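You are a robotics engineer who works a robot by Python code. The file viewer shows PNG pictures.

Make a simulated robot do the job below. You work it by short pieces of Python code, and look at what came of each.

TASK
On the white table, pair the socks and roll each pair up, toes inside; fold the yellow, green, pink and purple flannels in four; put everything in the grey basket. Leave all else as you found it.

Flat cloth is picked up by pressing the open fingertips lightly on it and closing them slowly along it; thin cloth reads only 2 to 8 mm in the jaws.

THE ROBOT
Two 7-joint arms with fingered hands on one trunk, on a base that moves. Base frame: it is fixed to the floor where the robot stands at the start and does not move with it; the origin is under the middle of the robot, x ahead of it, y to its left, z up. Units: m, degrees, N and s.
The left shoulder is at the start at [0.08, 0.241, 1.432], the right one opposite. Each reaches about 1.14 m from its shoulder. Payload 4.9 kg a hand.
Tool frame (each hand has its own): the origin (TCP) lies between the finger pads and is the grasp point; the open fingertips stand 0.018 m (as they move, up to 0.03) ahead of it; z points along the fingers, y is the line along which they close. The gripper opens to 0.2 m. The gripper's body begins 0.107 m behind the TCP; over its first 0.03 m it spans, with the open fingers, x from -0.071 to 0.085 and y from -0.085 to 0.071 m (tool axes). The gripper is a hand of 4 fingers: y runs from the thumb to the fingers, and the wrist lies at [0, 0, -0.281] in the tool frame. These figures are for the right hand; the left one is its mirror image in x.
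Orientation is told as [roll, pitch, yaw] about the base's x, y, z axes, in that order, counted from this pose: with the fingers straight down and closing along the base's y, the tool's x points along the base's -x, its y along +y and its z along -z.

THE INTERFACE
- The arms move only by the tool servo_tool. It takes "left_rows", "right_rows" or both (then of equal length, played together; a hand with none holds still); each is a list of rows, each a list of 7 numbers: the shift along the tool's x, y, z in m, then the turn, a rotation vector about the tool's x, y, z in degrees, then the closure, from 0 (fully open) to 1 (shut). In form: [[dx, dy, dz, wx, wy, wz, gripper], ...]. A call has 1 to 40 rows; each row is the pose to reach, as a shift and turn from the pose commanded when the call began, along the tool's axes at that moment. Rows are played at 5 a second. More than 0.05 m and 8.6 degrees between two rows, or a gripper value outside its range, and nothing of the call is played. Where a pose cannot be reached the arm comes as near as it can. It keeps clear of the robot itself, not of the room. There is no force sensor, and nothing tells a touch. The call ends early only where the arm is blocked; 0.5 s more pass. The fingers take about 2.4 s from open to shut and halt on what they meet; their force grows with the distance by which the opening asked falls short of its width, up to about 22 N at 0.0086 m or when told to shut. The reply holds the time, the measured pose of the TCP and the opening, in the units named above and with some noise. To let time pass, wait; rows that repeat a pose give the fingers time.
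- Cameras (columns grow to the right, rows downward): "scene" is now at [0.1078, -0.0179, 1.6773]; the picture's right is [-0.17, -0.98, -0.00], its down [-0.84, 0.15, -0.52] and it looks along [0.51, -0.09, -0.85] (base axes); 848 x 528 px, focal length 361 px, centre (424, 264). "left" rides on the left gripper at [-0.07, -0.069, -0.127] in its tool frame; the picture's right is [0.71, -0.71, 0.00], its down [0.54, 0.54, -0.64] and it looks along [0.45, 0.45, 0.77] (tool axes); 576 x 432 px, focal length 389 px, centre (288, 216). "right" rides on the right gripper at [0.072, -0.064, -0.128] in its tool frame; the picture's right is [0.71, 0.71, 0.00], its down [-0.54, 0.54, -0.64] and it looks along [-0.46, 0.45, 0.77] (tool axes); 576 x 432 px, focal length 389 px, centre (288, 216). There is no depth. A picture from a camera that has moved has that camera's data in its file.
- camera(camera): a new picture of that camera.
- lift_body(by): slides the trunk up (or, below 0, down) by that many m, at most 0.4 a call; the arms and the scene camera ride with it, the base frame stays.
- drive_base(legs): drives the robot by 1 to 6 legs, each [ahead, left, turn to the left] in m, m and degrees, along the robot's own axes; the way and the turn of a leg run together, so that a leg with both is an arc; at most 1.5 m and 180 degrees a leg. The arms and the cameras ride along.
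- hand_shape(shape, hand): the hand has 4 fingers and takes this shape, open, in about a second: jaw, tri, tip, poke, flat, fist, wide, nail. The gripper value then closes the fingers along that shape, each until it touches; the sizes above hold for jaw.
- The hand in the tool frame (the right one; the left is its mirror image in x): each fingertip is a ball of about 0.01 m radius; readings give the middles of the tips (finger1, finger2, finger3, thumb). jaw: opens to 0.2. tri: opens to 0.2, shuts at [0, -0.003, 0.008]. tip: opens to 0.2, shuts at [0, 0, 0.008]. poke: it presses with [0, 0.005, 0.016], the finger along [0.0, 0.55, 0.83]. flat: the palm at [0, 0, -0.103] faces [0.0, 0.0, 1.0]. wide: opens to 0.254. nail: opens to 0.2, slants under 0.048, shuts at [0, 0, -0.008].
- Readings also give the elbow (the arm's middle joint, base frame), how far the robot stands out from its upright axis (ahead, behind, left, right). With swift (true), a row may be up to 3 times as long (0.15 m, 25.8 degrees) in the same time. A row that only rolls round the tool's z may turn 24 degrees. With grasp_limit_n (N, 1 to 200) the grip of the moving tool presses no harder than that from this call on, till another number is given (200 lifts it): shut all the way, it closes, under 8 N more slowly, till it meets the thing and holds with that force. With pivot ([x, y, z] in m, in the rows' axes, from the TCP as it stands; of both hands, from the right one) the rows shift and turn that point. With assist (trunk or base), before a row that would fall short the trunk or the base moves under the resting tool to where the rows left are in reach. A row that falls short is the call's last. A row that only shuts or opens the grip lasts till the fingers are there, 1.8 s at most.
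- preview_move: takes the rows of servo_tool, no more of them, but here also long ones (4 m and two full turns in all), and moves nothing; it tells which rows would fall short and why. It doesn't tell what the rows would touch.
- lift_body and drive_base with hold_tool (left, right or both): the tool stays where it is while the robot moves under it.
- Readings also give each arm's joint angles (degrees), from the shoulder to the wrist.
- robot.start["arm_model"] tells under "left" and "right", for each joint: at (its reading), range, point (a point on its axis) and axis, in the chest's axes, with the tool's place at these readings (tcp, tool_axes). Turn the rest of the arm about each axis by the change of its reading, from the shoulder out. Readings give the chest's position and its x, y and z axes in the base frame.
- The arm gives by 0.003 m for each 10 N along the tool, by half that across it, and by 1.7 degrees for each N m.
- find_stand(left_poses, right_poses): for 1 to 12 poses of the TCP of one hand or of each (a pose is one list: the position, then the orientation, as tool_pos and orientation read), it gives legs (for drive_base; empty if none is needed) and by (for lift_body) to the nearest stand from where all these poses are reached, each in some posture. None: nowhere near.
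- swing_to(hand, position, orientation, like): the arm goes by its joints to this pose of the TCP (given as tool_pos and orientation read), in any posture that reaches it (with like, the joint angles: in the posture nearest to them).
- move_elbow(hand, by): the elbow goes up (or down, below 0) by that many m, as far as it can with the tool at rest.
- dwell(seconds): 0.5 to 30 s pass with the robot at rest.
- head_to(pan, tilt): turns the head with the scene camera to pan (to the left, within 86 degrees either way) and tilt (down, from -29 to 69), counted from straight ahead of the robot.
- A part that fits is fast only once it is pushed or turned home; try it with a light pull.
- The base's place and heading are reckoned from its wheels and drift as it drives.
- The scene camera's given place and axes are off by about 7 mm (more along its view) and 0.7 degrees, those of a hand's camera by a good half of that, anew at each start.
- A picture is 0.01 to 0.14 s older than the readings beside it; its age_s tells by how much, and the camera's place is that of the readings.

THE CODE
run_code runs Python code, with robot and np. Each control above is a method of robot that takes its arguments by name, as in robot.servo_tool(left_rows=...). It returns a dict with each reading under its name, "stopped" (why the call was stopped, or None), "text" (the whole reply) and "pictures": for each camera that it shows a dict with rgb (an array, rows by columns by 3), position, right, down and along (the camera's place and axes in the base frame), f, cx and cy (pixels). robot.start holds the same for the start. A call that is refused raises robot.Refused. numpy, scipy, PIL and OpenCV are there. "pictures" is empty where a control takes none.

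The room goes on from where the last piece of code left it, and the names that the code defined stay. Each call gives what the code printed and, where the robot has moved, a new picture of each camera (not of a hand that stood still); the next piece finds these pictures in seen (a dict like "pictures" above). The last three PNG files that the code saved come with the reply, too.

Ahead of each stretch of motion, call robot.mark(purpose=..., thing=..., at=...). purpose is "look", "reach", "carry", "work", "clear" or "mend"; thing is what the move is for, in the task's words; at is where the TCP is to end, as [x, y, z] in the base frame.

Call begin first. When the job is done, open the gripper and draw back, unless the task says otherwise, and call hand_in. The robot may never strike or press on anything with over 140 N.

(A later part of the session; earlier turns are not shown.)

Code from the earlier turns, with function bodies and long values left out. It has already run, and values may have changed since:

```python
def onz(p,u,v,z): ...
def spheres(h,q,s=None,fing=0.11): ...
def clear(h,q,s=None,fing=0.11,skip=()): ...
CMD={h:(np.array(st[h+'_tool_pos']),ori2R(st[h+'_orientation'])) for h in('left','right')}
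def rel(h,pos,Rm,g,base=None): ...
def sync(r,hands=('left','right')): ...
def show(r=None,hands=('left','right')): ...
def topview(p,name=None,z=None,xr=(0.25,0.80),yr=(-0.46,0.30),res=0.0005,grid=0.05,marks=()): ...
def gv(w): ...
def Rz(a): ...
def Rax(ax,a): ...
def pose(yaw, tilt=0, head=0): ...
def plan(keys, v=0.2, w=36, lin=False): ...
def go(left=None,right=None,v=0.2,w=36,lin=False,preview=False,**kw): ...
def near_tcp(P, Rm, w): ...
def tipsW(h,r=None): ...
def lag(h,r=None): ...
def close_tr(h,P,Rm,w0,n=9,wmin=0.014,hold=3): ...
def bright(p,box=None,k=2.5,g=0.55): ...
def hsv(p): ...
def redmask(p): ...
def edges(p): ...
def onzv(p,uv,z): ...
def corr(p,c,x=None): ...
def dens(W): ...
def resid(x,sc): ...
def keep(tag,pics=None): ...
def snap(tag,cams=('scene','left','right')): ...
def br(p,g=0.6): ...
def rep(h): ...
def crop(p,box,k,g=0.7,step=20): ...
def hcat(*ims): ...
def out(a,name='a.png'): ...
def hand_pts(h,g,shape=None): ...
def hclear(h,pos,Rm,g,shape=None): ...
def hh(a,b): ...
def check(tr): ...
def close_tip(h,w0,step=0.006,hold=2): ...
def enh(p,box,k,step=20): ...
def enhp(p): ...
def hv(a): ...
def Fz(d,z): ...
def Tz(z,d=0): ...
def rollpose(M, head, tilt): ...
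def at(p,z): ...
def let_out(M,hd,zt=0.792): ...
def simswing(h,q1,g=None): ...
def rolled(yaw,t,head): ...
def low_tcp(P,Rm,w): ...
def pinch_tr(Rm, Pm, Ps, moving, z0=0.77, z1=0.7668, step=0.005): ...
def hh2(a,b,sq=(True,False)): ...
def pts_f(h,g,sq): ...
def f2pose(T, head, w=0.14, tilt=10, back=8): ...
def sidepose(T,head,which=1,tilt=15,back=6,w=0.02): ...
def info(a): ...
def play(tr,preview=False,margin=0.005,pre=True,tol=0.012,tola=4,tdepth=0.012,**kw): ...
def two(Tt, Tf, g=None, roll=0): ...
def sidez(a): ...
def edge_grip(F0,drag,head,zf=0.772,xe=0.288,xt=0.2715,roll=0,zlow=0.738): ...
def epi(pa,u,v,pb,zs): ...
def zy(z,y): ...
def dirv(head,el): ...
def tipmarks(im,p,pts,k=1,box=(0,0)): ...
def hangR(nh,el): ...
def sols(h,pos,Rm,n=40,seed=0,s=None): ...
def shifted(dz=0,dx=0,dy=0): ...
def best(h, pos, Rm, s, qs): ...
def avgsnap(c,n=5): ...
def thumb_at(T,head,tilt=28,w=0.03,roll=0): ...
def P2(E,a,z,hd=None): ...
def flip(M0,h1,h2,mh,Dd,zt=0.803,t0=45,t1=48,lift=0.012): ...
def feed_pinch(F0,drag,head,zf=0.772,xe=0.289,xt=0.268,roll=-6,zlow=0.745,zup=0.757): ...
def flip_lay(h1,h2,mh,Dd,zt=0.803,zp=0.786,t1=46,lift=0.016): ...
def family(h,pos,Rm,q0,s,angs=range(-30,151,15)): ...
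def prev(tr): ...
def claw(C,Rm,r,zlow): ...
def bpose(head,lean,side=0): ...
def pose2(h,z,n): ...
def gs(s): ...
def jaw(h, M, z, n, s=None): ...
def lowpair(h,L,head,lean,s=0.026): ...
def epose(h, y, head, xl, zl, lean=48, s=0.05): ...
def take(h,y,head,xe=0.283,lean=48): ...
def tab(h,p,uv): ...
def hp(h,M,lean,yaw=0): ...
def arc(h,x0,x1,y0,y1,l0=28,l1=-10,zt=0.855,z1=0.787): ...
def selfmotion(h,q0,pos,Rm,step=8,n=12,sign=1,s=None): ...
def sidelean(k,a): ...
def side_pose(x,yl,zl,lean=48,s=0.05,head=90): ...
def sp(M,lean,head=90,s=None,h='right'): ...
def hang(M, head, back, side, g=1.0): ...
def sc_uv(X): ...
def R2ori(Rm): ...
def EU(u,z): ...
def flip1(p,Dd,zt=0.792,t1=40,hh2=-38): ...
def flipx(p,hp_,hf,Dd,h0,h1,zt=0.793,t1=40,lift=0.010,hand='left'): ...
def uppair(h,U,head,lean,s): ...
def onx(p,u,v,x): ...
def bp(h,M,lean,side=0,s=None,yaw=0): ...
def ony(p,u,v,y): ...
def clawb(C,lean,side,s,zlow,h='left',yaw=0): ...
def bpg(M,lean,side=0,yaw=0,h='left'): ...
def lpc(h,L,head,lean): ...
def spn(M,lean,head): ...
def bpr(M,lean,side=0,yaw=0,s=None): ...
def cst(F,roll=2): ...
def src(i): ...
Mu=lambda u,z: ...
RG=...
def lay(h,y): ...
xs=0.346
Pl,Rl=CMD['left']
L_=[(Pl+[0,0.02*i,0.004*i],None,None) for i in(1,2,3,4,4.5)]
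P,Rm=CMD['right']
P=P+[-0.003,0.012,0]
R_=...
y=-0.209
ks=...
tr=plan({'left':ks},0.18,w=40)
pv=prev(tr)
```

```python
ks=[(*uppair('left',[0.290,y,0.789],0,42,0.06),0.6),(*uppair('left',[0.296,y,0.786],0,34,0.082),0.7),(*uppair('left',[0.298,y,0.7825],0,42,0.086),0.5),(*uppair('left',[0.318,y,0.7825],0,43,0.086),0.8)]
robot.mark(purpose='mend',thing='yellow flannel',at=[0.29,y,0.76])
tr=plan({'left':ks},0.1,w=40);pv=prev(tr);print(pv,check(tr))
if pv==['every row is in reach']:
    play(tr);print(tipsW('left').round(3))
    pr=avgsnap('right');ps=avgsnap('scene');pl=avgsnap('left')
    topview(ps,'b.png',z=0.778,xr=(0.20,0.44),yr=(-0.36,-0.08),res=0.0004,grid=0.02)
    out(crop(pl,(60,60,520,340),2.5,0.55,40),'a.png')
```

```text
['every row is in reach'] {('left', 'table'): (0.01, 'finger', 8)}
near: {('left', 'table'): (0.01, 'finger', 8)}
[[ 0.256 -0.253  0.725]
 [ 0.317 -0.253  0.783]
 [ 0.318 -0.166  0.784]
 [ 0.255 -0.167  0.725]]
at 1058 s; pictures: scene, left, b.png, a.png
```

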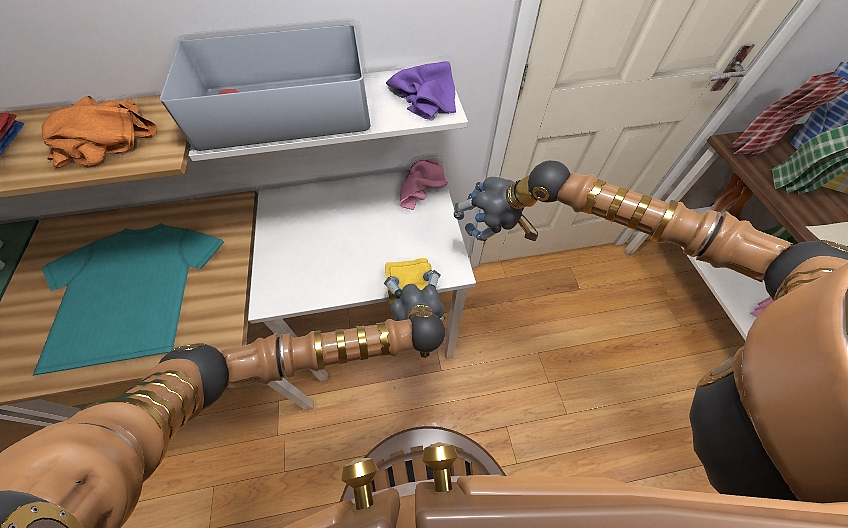

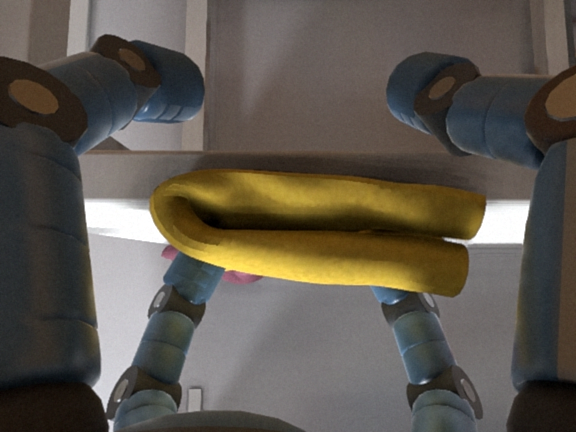

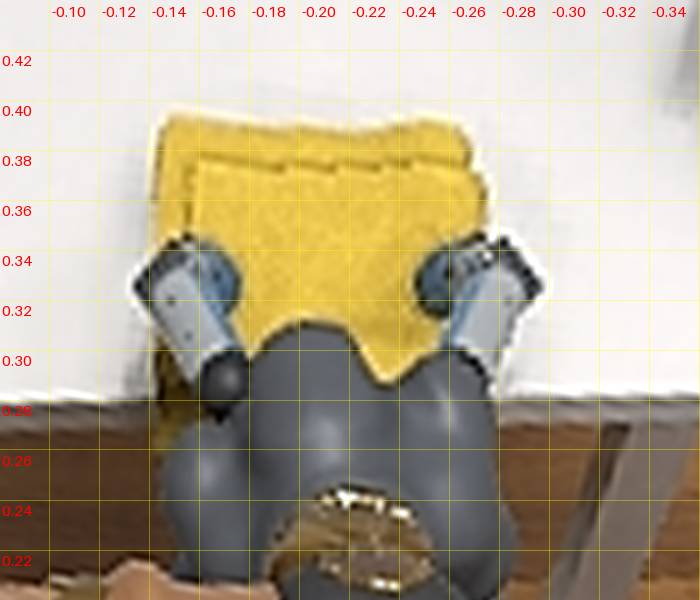

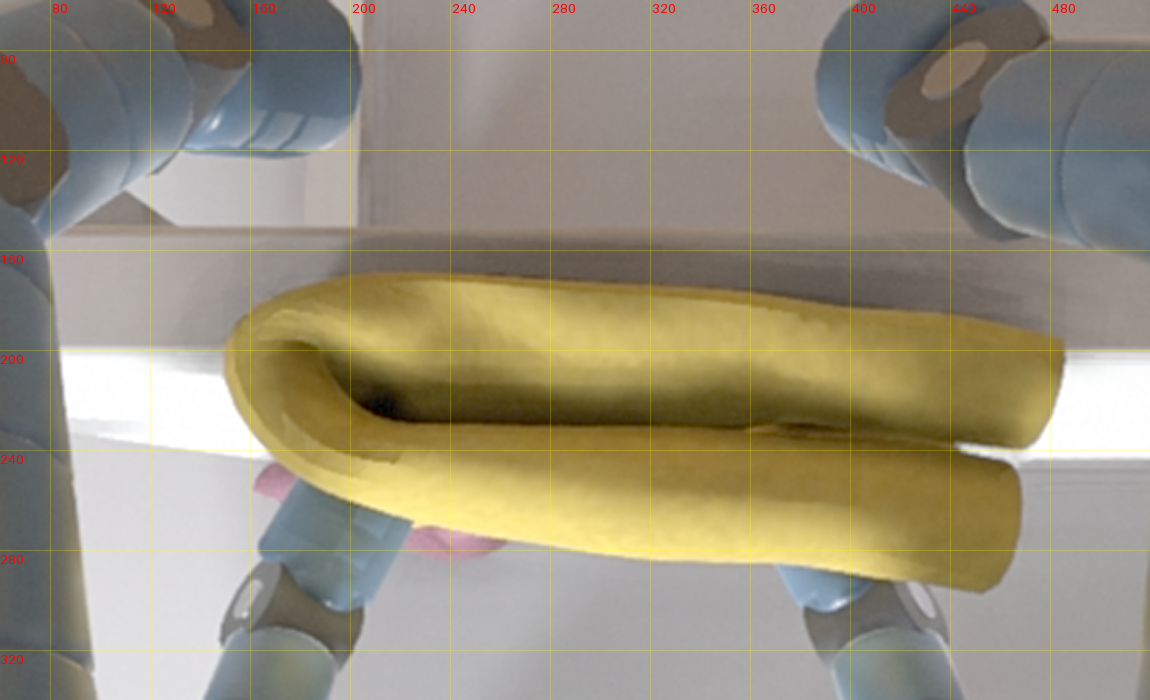

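```python
a=lowpair('left',[0.2665,y,0.758],0,49,0.034)
ks=[(*uppair('left',[0.316,y,0.796],0,46,0.080),0.5),(*lowpair('left',[0.267,y,0.748],0,49,0.058),0.6),(a[0],a[1],1.0,1.0),(None,None,1.0,0.4)]
robot.mark(purpose='carry',thing='yellow flannel',at=[0.62,0.02,1.165])
go(left=ks,v=0.1,grasp_limit_n=200)
T=tipsW('left');dd=np.linalg.norm((T[1]+T[2]-T[0]-T[3])/2);print(T.round(4),dd)
pl0=avgsnap('left');M=T.mean(0)
go(left=[(*bp('left',M+[-0.002,0,0.035],46),0.6),bp('left',[0.30,-0.17,0.93],40)],v=0.15)
T=tipsW('left');dd=np.linalg.norm((T[1]+T[2]-T[0]-T[3])/2);print(T.round(4),dd)
pr=avgsnap('right');ps=avgsnap('scene');pl=avgsnap('left')
out(hcat(bright(pl0,None,1.2,0.55),bright(pl,None,1.2,0.55)),'a.png');out(bright(pr,None,1.5,0.55),'b.png')
```

```text
near: {('left', 'table'): (-0.002, 'finger', 10)}
[[ 0.271  -0.2181  0.7629]
 [ 0.2922 -0.221   0.7846]
 [ 0.293  -0.1943  0.7831]
 [ 0.2716 -0.198   0.7638]] 0.029580821489607063
near: {('left', 'table'): (0.003, 'finger', 0)}
[[ 0.2912 -0.1765  0.9209]
 [ 0.3151 -0.1809  0.9393]
 [ 0.3154 -0.1553  0.9377]
 [ 0.2922 -0.1587  0.9225]] 0.028920624128811558
at 1064 s; pictures: scene, left, a.png, b.png
```

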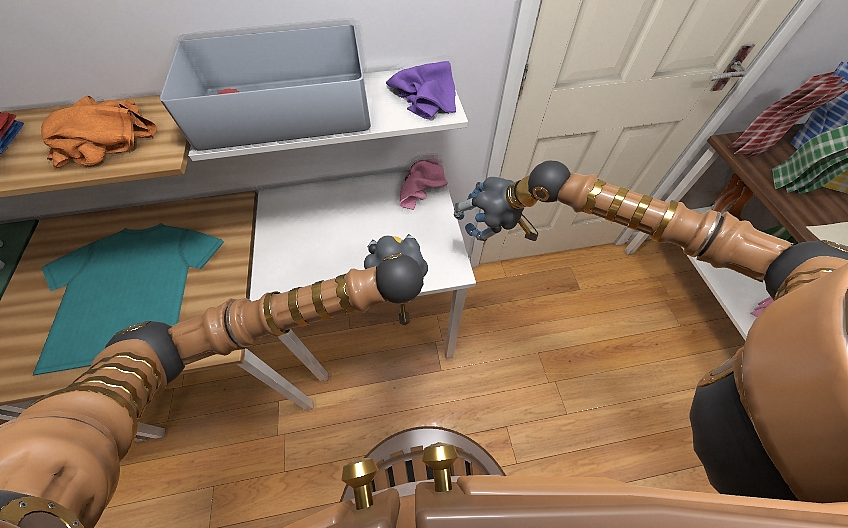

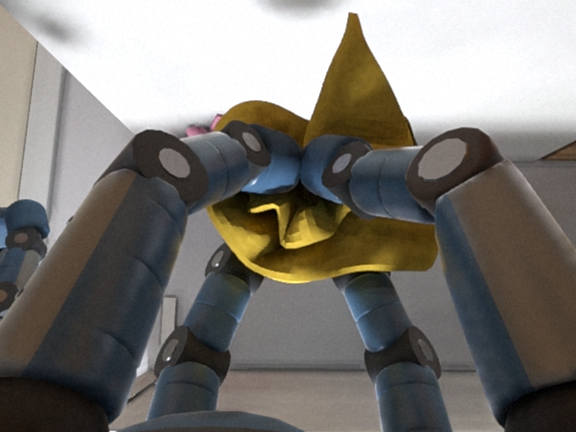

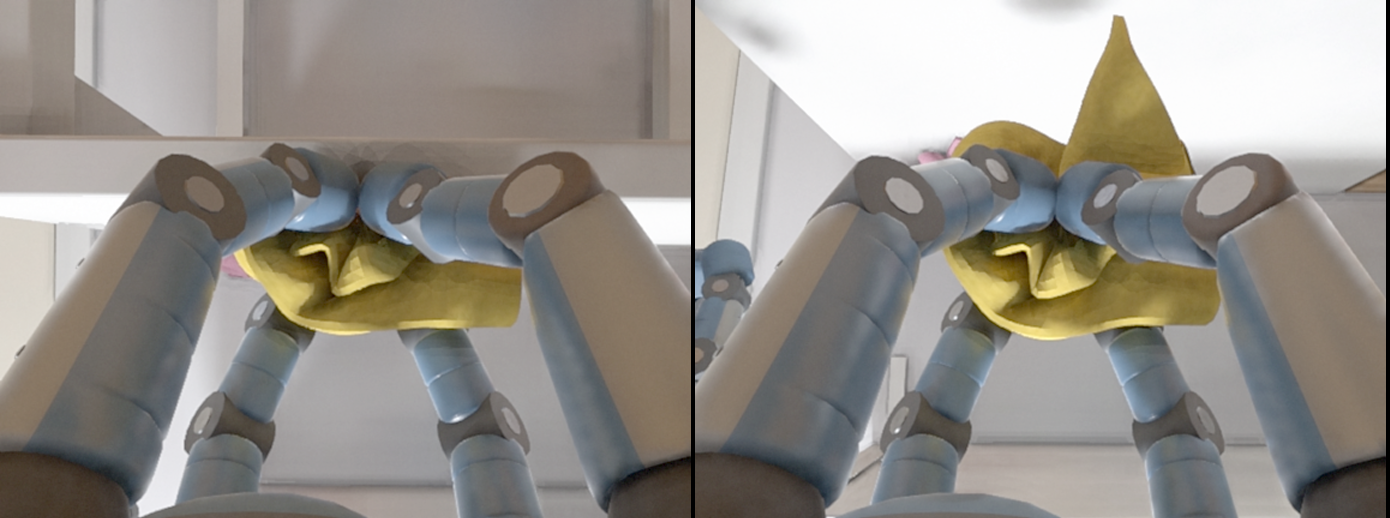

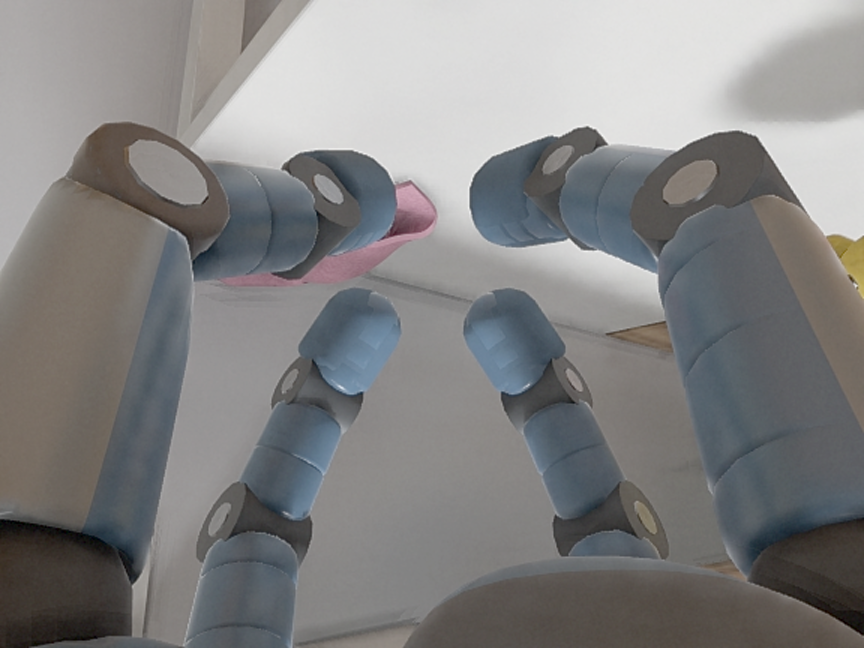

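```python
yb=0.020
ks=[bp('left',[0.36,-0.09,1.18],36),bp('left',[0.44,-0.02,1.385],36),bp('left',[0.56,0.012,1.398],36,1),bp('left',[0.675,yb,1.36],33,1),bp('left',[0.712,yb,1.265],28,1),bp('left',[0.690,yb,1.232],22,1)]
tr=plan({'left':ks},0.17);pv=prev(tr);print(pv,check(tr))
if pv==['every row is in reach']:
    play(tr);rep('left')
    ps=avgsnap('scene');pl=avgsnap('left')
    out(bright(pl,None,1.6,0.55),'a.png');out(crop(ps,(200,0,400,130),5,0.7,20),'b.png')
```

```text
['every row is in reach'] {}
left lag [ 0.3  0.8 -0.2] tipz [1.2257 1.2356 1.2344 1.2259] open 0.0201 [[-0.0145, -0.0058, 0.0058], [0.0039, 0.0184, 0.0074], [0.0217, -0.0006, 0.0079], [0.0003, -0.0168, 0.0064]]
at 1071 s; pictures: scene, left, a.png, b.png
```

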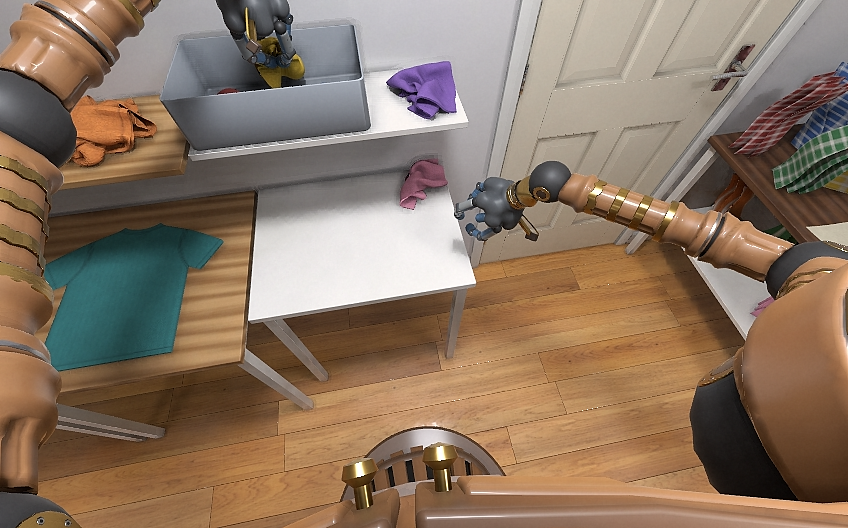

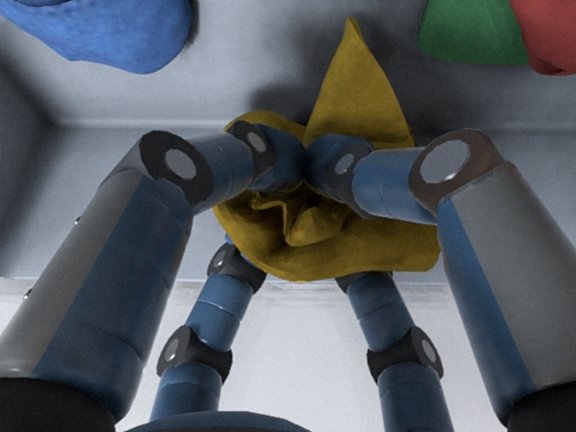

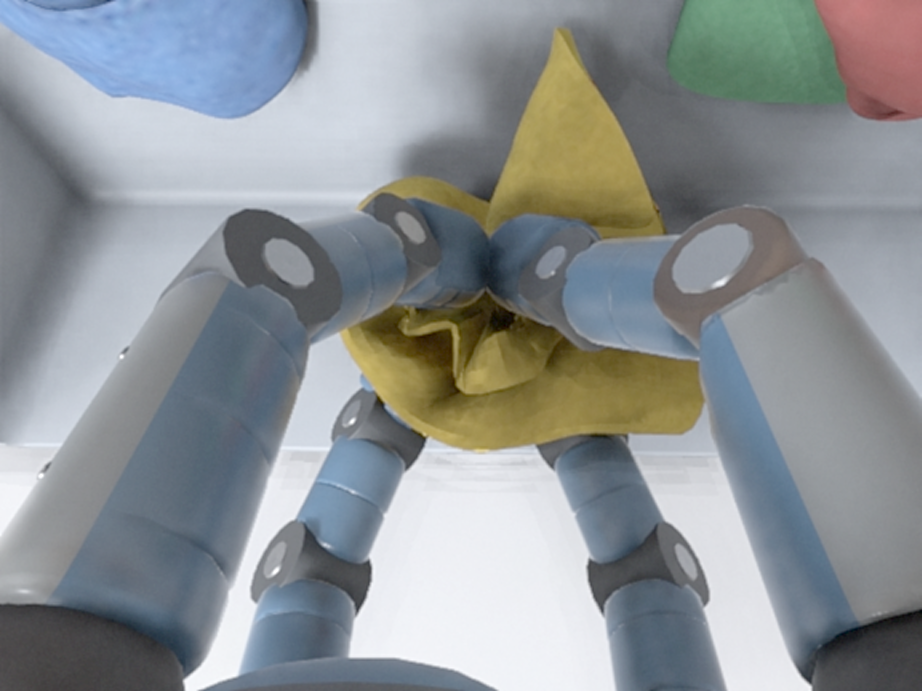

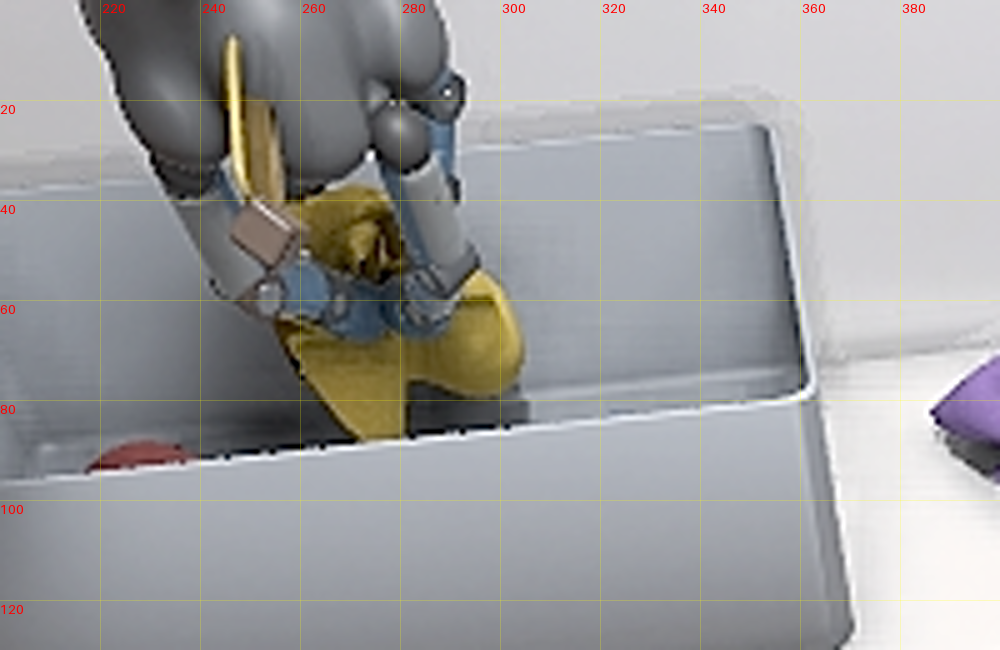

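```python
ks=[bp('left',[0.660,yb,1.205],13,1),bp('left',[0.640,yb,1.172],5,1),(*bp('left',[0.616,yb,1.162],0,1),0.7)]
rl=[(*bp('left',[0.620,yb,1.170],0,1,s=0.052),0.8),(*bp('left',[0.622,yb,1.205],0,1,s=0.056),0.7),bp('left',[0.60,yb,1.30],-3,1,s=0.06)]
tr=plan({'left':ks+rl},0.08);pv=prev(tr);print(pv,check(tr))
if pv==['every row is in reach']:
    go(left=ks,v=0.07);pl0=avgsnap('left')
    robot.mark(purpose='clear',thing='yellow flannel',at=[0.60,yb,1.30])
    go(left=rl,v=0.12);rep('left')
    pl=avgsnap('left')
    out(hcat(bright(pl0,None,1.3,0.55),bright(pl,None,1.3,0.55)),'a.png')
    topview(pl,'b.png',z=1.142,xr=(0.53,0.78),yr=(-0.16,0.22),res=0.0004,grid=0.02)
```

```text
['every row is in reach'] {('left', 'shelf'): (0.024, 'finger', 8), ('left', 'bF'): (0.013, 'finger', 13)}
near: {('left', 'shelf'): (0.024, 'finger', 8), ('left', 'bF'): (0.017, 'finger', 9)}
near: {('left', 'shelf'): (0.024, 'finger', 0), ('left', 'bF'): (0.013, 'finger', 3)}
left lag [-0.3  0.9  0.1] tipz [1.2994 1.2961 1.2945 1.2984] open 0.0647 [[-0.0415, 0.0001, 0.0077], [-0.0002, 0.0422, 0.0079], [0.0424, 0.0004, 0.0085], [0.0007, -0.0419, 0.0078]]
at 1077 s; pictures: scene, left, a.png, b.png
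```

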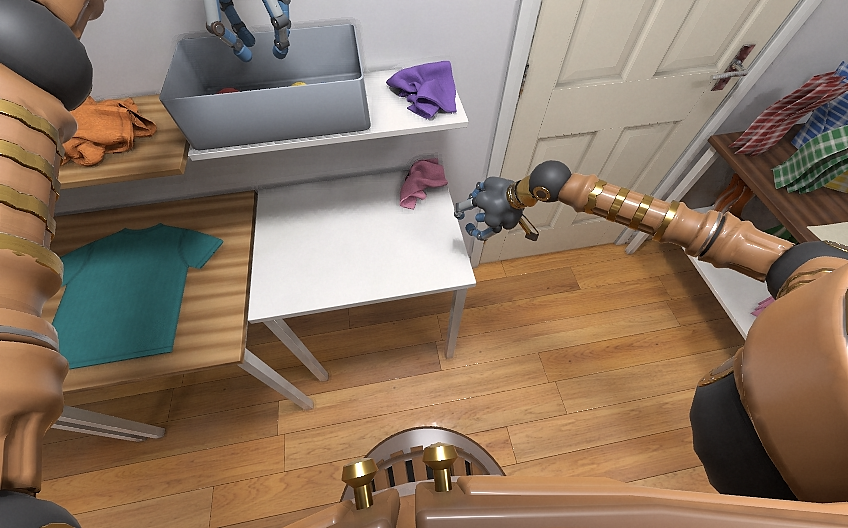

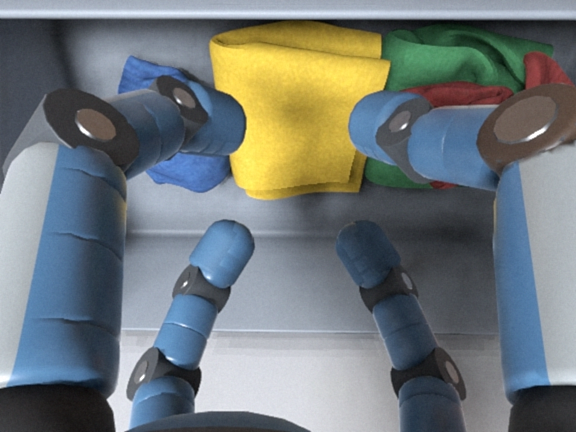

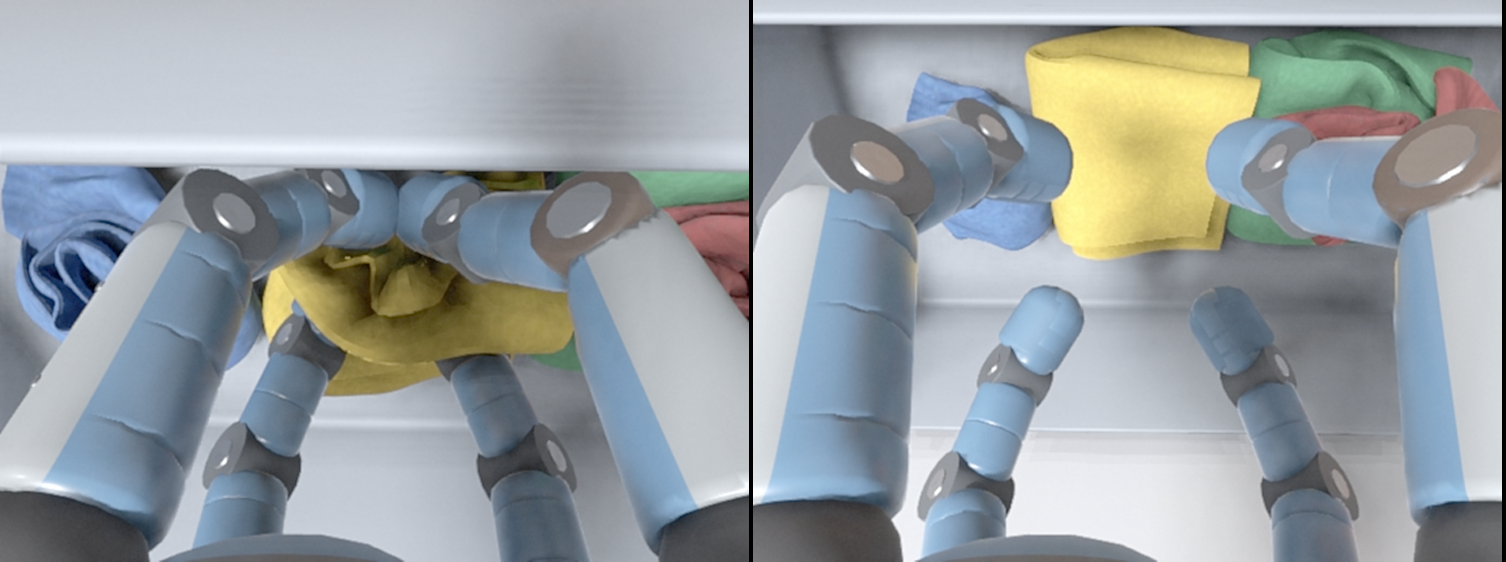

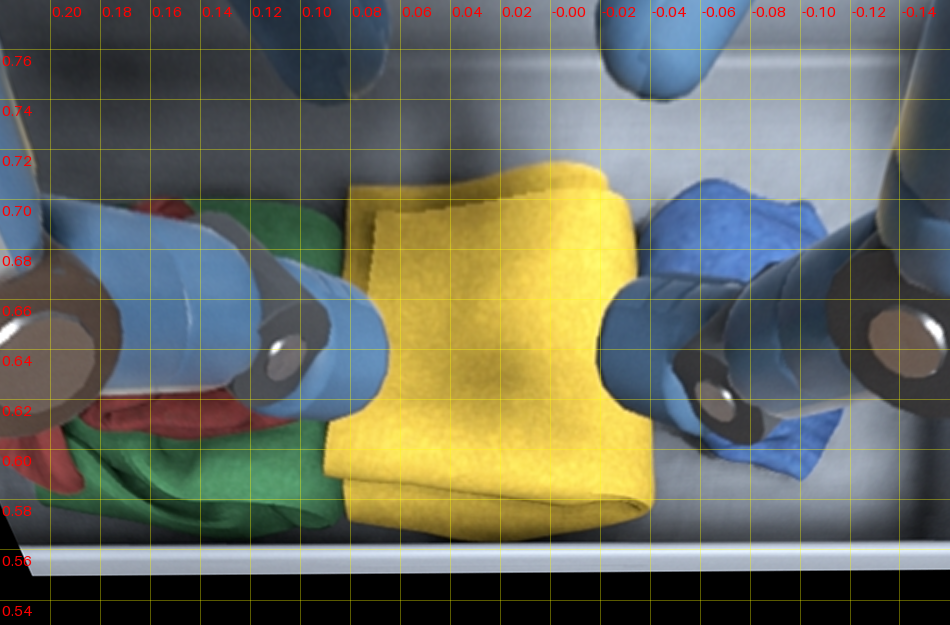

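```python
L_=[bp('left',[0.47,0.02,1.30],10,0,s=0.05),bp('left',[0.39,0.02,1.10],22,0,s=0.04),lowpair('left',[0.34,0.02,0.90],-8,30,0.03)]
R_=[lowpair('right',[0.44,-0.36,0.90],25,36,0.06),lowpair('right',[0.49,-0.31,0.885],10,36,0.08),lowpair('right',[0.525,-0.285,0.865],0,36,0.09)]
robot.mark(purpose='reach',thing='pink flannel',at=[0.60,-0.27,0.79])
tr=plan({'left':L_,'right':R_},0.22);pv=prev(tr);print(pv,check(tr))
if pv==['every row is in reach']:
    play(tr)
    ps=avgsnap('scene',8);pr=avgsnap('right');pl=avgsnap('left')
    out(crop(pr,(130,20,460,260),3.6,0.55,20),'a.png');out(crop(ps,(385,145,465,225),10,0.6,10),'b.png')
```

```text
['every row is in reach'] {}
at 1081 s; pictures: scene, right, left, a.png, b.png
```

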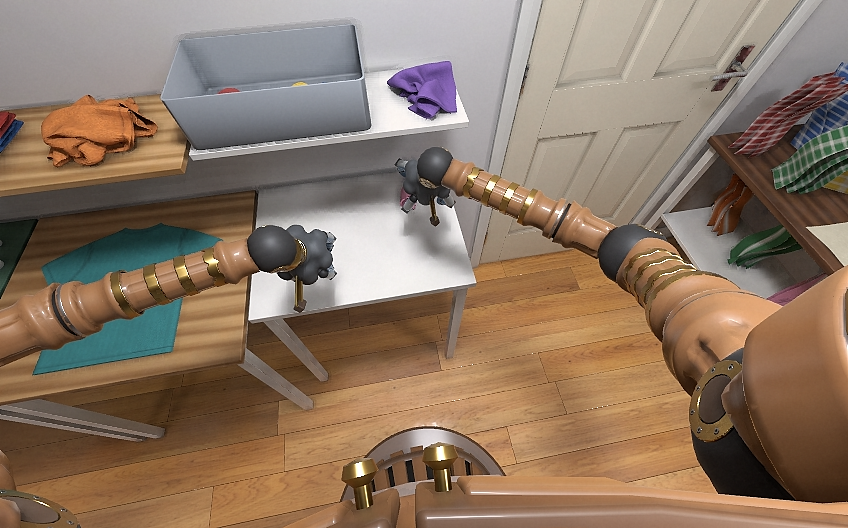

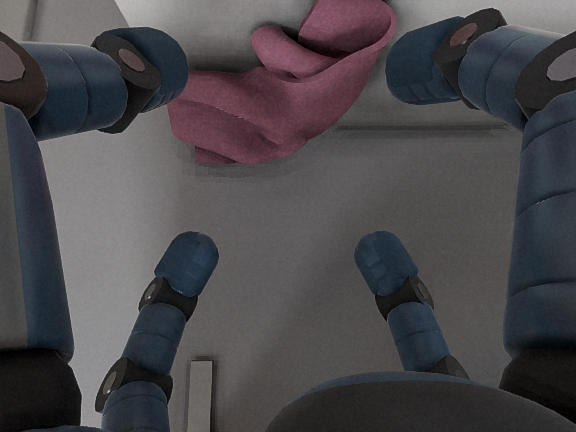

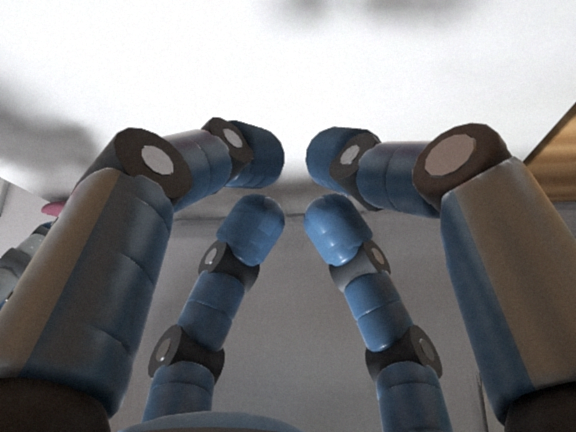

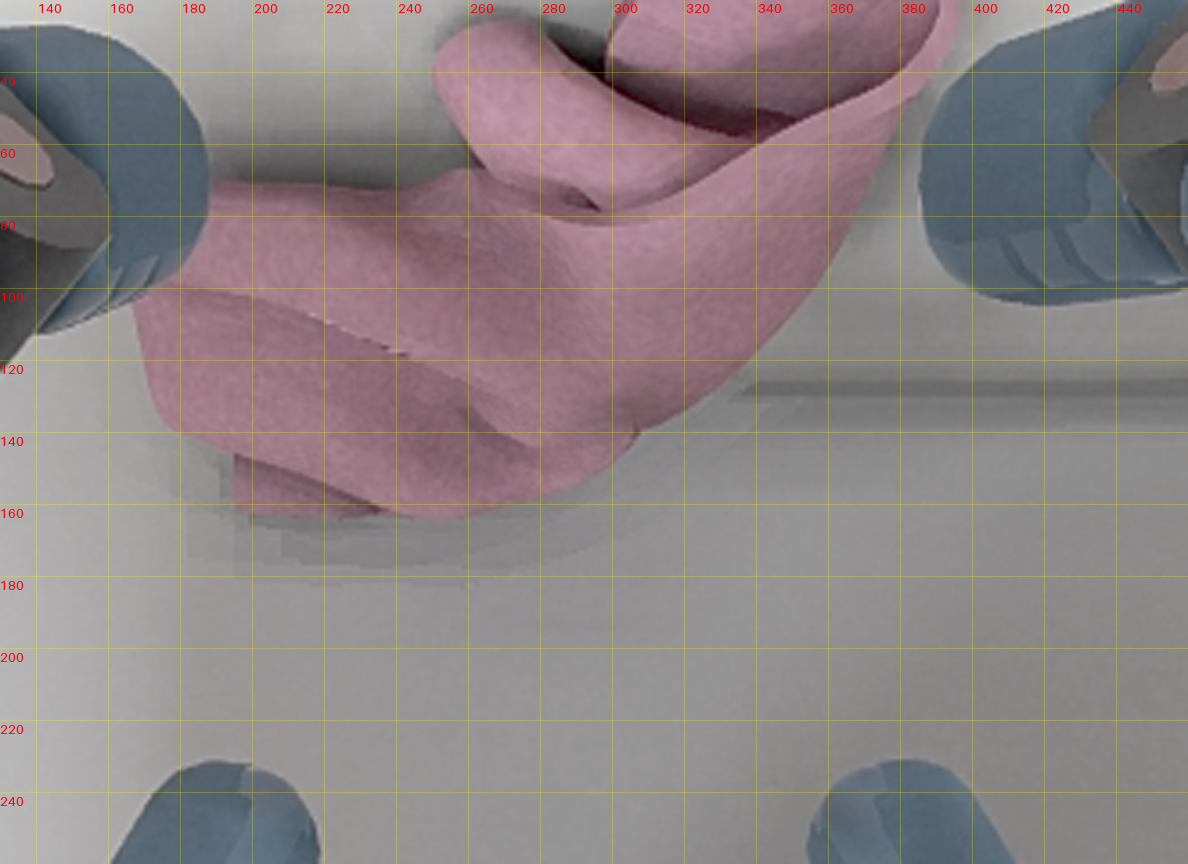

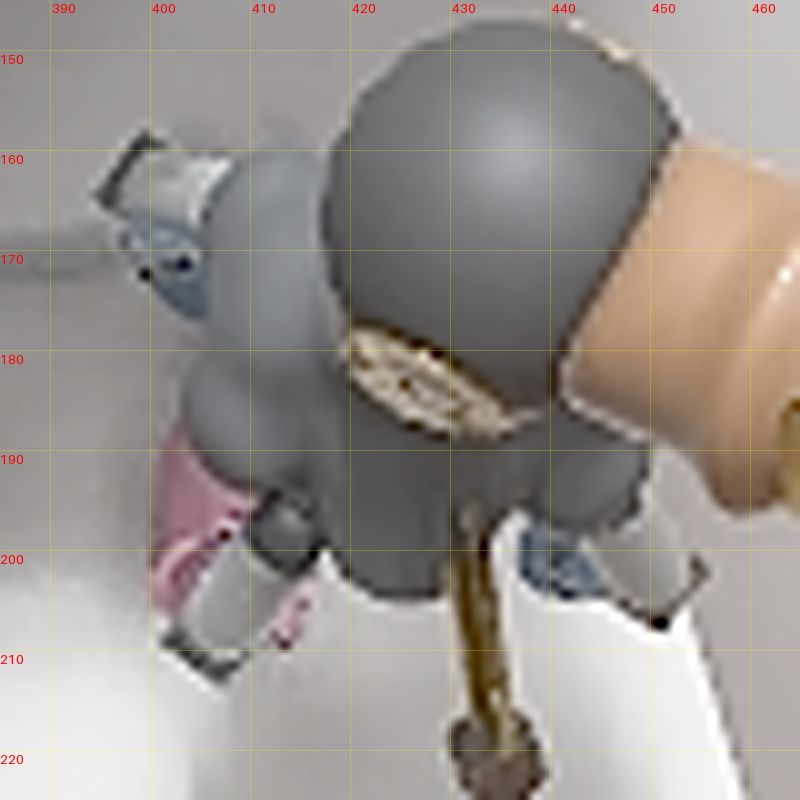

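```python
for uv in[(315,0),(298,35),(350,20),(385,5),(350,50),(252,38)]: print(uv,onz(pr,*uv,0.767).round(3),onz(pr,*uv,0.785).round(3))
print(onz(ps,413.5,209.5,0.765).round(3),onz(ps,402,206,0.77).round(3))
out(hcat(crop(pr,(230,0,420,100),5,0.5,20)),'a.png')
```

```text
(315, 0) [ 0.598 -0.269  0.767] [ 0.578 -0.27   0.785]
(298, 35) [ 0.629 -0.278  0.767] [ 0.606 -0.278  0.785]
(350, 20) [ 0.614 -0.245  0.767] [ 0.593 -0.249  0.785]
(385, 5) [ 0.602 -0.226  0.767] [ 0.581 -0.232  0.785]
(350, 50) [ 0.644 -0.24   0.767] [ 0.619 -0.245  0.785]
(252, 38) [ 0.632 -0.309  0.767] [ 0.609 -0.306  0.785]
[ 0.59  -0.256  0.765] [ 0.607 -0.221  0.77 ]
at 1081 s; pictures: a.png
```

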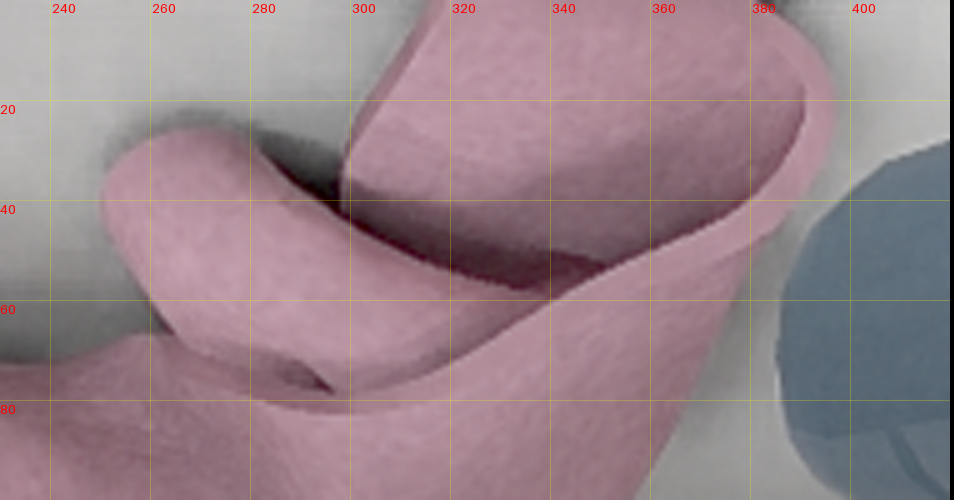

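```python
L0=np.array([0.604,-0.252-0.04,0.7738])
ks=[(*lowpair('right',L0+[-0.012,0,0.028],0,44,0.08),0.7),(*lowpair('right',L0,0,44,0.08),0.6)]
dr=[lowpair('right',L0+[-0.05,0,0],0,43,0.08),lowpair('right',[0.44,-0.292,0.7738],0,38,0.08),lowpair('right',[0.315,-0.292,0.7738],0,36,0.08)]
tr=plan({'right':ks+dr},0.1);pv=prev(tr);print(pv,check(tr))
if pv==['every row is in reach']:
    go(right=ks,v=0.12);print(tipsW('right').round(3));pr0=avgsnap('right')
    robot.mark(purpose='work',thing='pink flannel',at=[0.34,-0.292,0.80])
    go(right=dr,v=0.1);print(tipsW('right').round(3))
    pr=avgsnap('right');ps=avgsnap('scene');pl=avgsnap('left')
    topview(ps,'b.png',z=0.77,xr=(0.25,0.70),yr=(-0.42,-0.05),res=0.0005)
    out(hcat(bright(pr0,None,1.3,0.5),bright(pr,None,1.3,0.5)),'a.png')
```

```text
['every row is in reach'] {('right', 'table'): (0.001, 'finger', 7)}
near: {('right', 'table'): (0.001, 'finger', 6)}
[[ 0.605 -0.25   0.774]
 [ 0.661 -0.251  0.83 ]
 [ 0.661 -0.329  0.829]
 [ 0.604 -0.33   0.775]]
near: {('right', 'table'): (0.001, 'finger', 0)}
[[ 0.315 -0.251  0.775]
 [ 0.378 -0.251  0.822]
 [ 0.38  -0.331  0.822]
 [ 0.315 -0.33   0.775]]
at 1087 s; pictures: scene, right, b.png, a.png
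```

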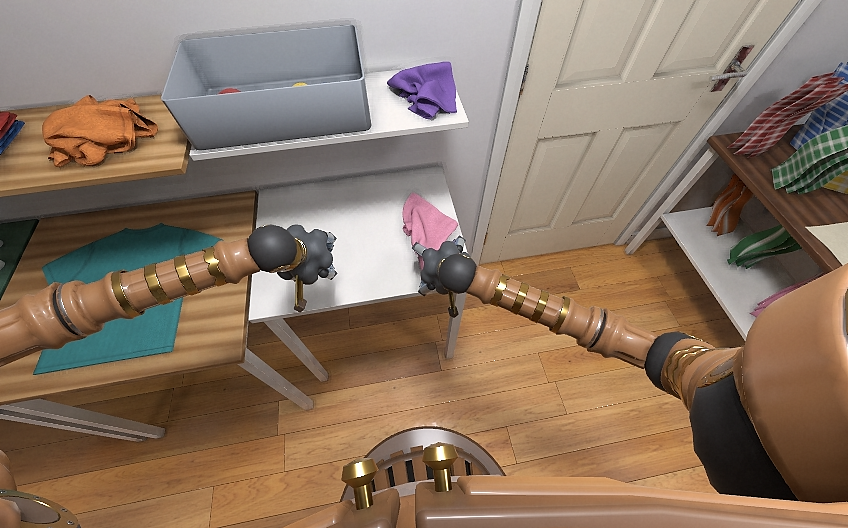

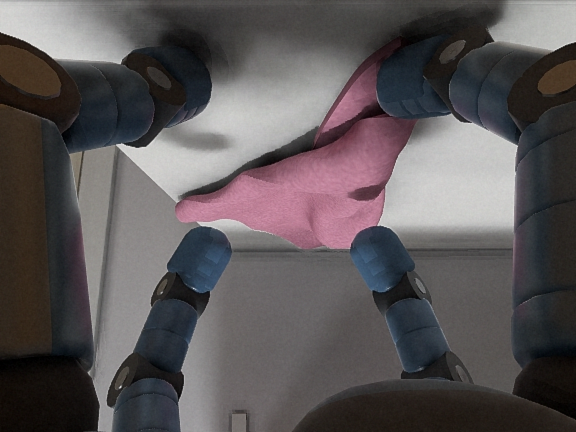

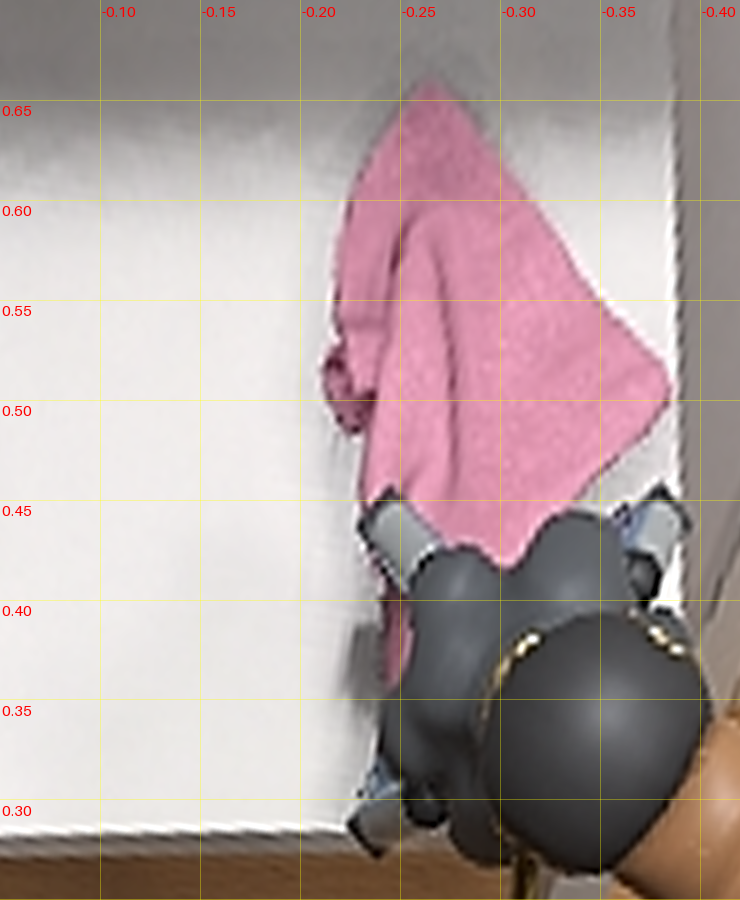

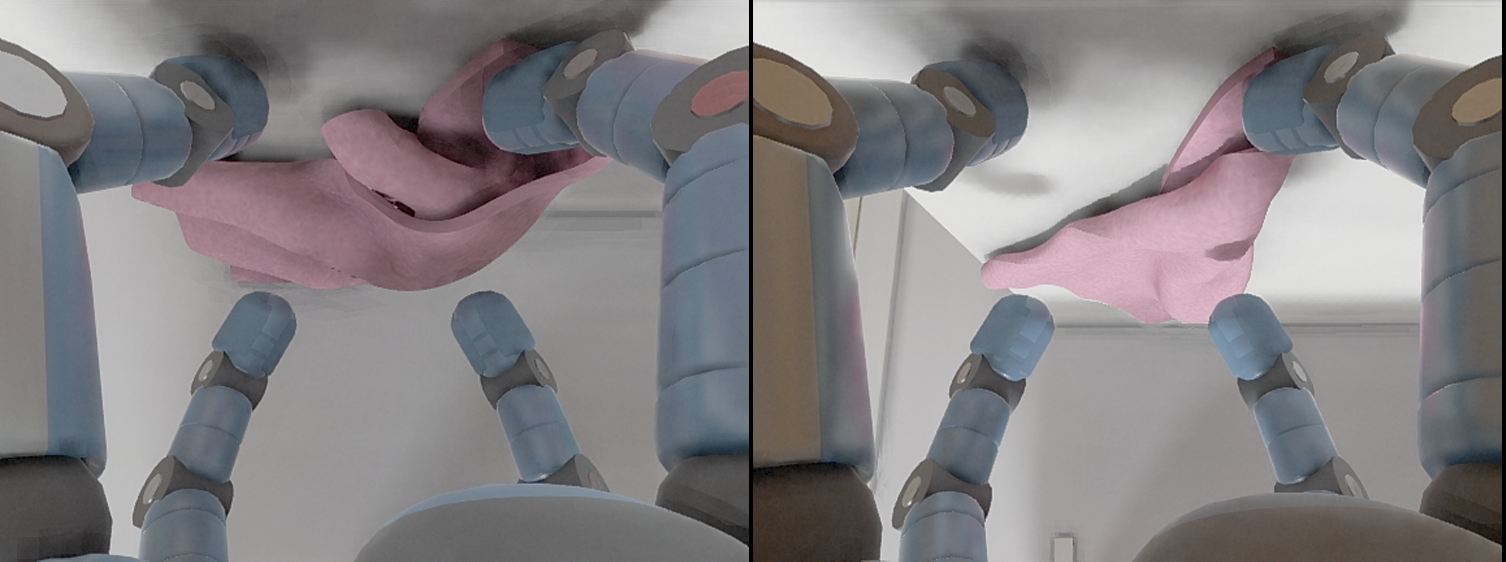

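```python
lp=lambda x,z,y=-0.294: lowpair('right',[x,y,z],0,38,0.08)
ks=[(*lp(0.290,0.7738),0.6),(*lp(0.293,0.800),0.4),(*lp(0.309,0.797),0.4),(*lp(0.310,0.7750),0.5),(*lp(0.2905,0.7750),0.7),(*lp(0.287,0.796),0.4),lowpair('right',[0.235,-0.27,0.79],0,42,0.055),epose('right',-0.255,0,0.222,0.738)]
tr=plan({'right':ks},0.15);pv=prev(tr);print(pv,check(tr))
if pv==['every row is in reach']:
    play(tr);print(tipsW('right').round(3))
    pr=avgsnap('right');ps=avgsnap('scene');pl=avgsnap('left')
    topview(ps,'b.png',z=0.77,xr=(0.22,0.67),yr=(-0.42,-0.12),res=0.0005)
    out(crop(pr,(130,80,460,300),3.4,0.5,20),'a.png')
```

```text
['every row is in reach'] {('right', 'table'): (0.001, 'finger', 0)}
near: {('right', 'table'): (0.001, 'finger', 0)}
[[ 0.224 -0.233  0.742]
 [ 0.252 -0.232  0.774]
 [ 0.251 -0.275  0.774]
 [ 0.223 -0.277  0.74 ]]
at 1092 s; pictures: scene, right, b.png, a.png
```

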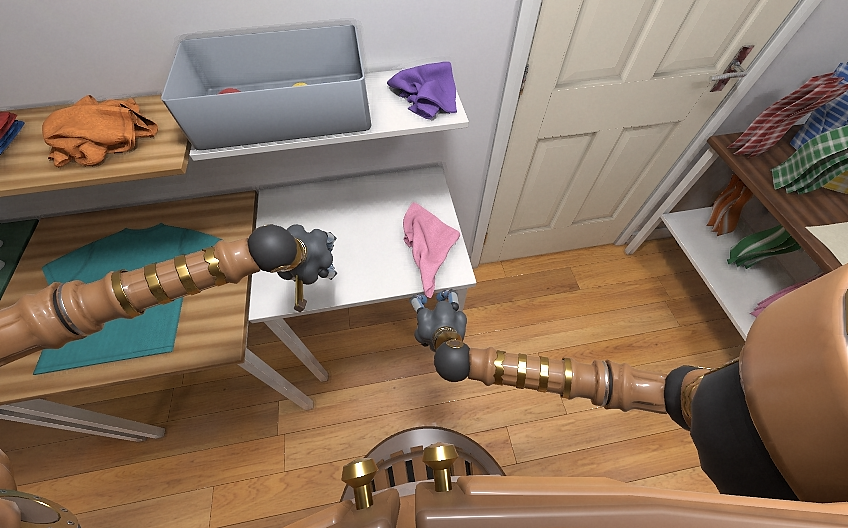

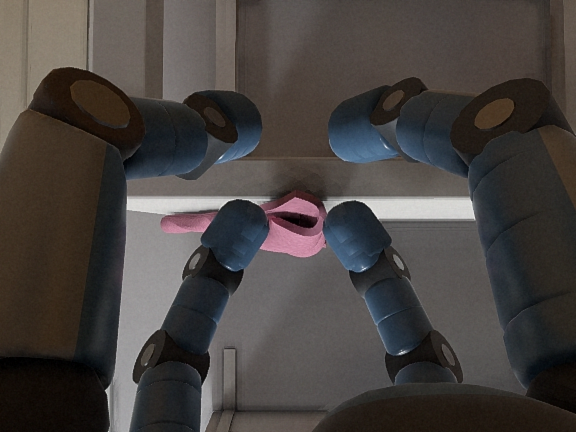

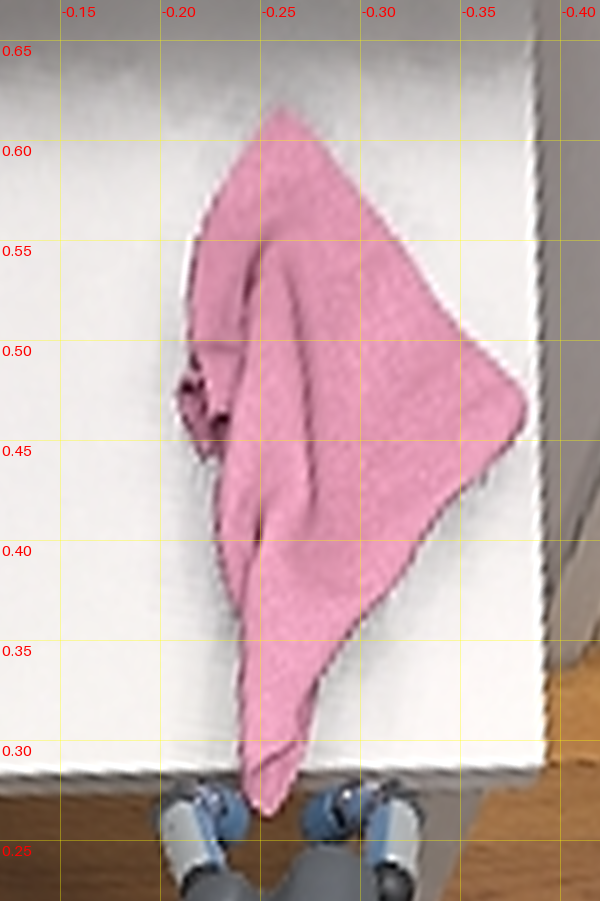

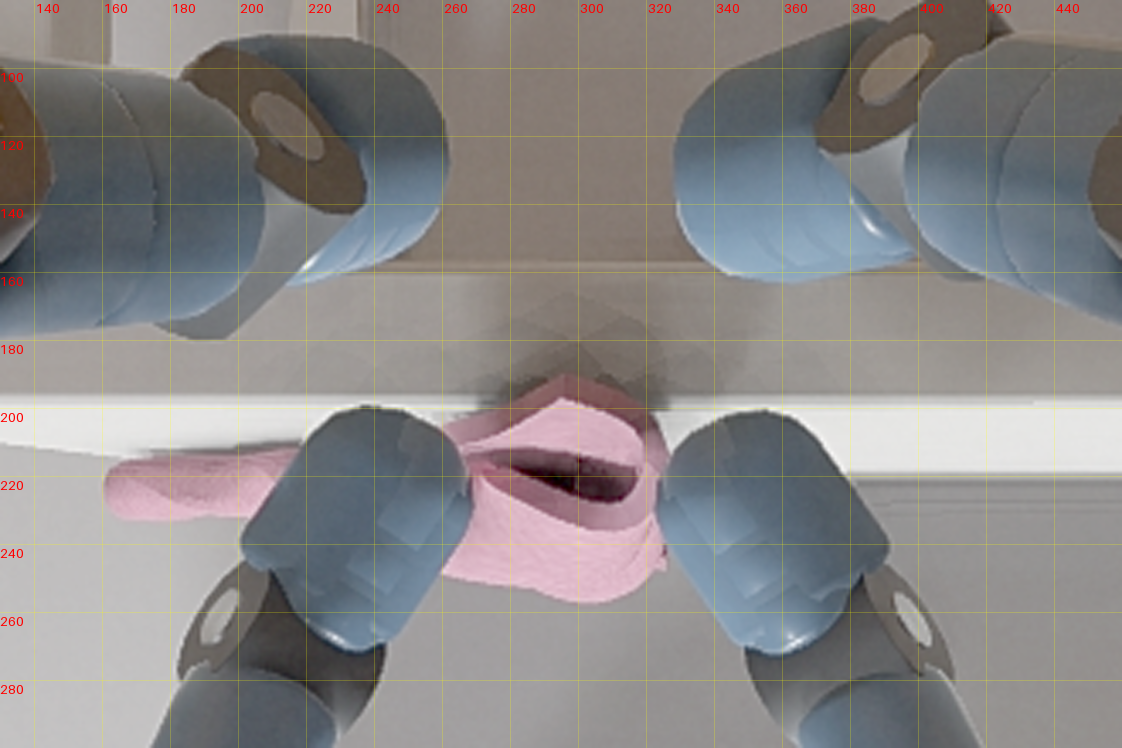

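```python
y=-0.258
ks=[(*epose('right',y,0,0.262,0.7465,48,0.044),0.7)]+take('right',y,0,0.2875)[1:]
robot.mark(purpose='work',thing='pink flannel',at=[0.36,-0.26,1.14])
go(right=ks,v=0.1);RG['right']=CMD['right'][1].copy();LEAN0=48
T=tipsW('right');print(T.round(3),np.linalg.norm(T[1]+T[2]-T[0]-T[3])/2);pr0=avgsnap('right')
up=[hp('right',[0.278,y,0.80],46),hp('right',[0.32,y,0.97],40),hp('right',[0.38,-0.26,1.15],36)]
tr=plan({'right':up},0.18);pv=prev(tr);print(pv,check(tr))
if pv==['every row is in reach']:
    play(tr);T=tipsW('right');print(T.round(3),np.linalg.norm(T[1]+T[2]-T[0]-T[3])/2)
    pr=avgsnap('right');ps=avgsnap('scene',3);pl=avgsnap('left')
    out(hcat(bright(pr0,None,1.2,0.5),bright(pr,None,1.2,0.5)),'a.png');out(crop(ps,(380,100,500,290),5,0.7,20),'b.png')
```

```text
near: {('right', 'table'): (-0.005, 'finger', 9)}
[[ 0.279 -0.249  0.757]
 [ 0.288 -0.248  0.772]
 [ 0.291 -0.269  0.776]
 [ 0.278 -0.263  0.76 ]] 0.019155808518566953
['every row is in reach'] {('right', 'table'): (0.019, 'finger', 0)}
near: {('right', 'table'): (0.019, 'finger', 0)}
[[ 0.38  -0.252  1.137]
 [ 0.39  -0.251  1.147]
 [ 0.394 -0.273  1.15 ]
 [ 0.378 -0.267  1.137]] 0.01763731839027687
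at 1099 s; pictures: scene, right, a.png, b.png
```

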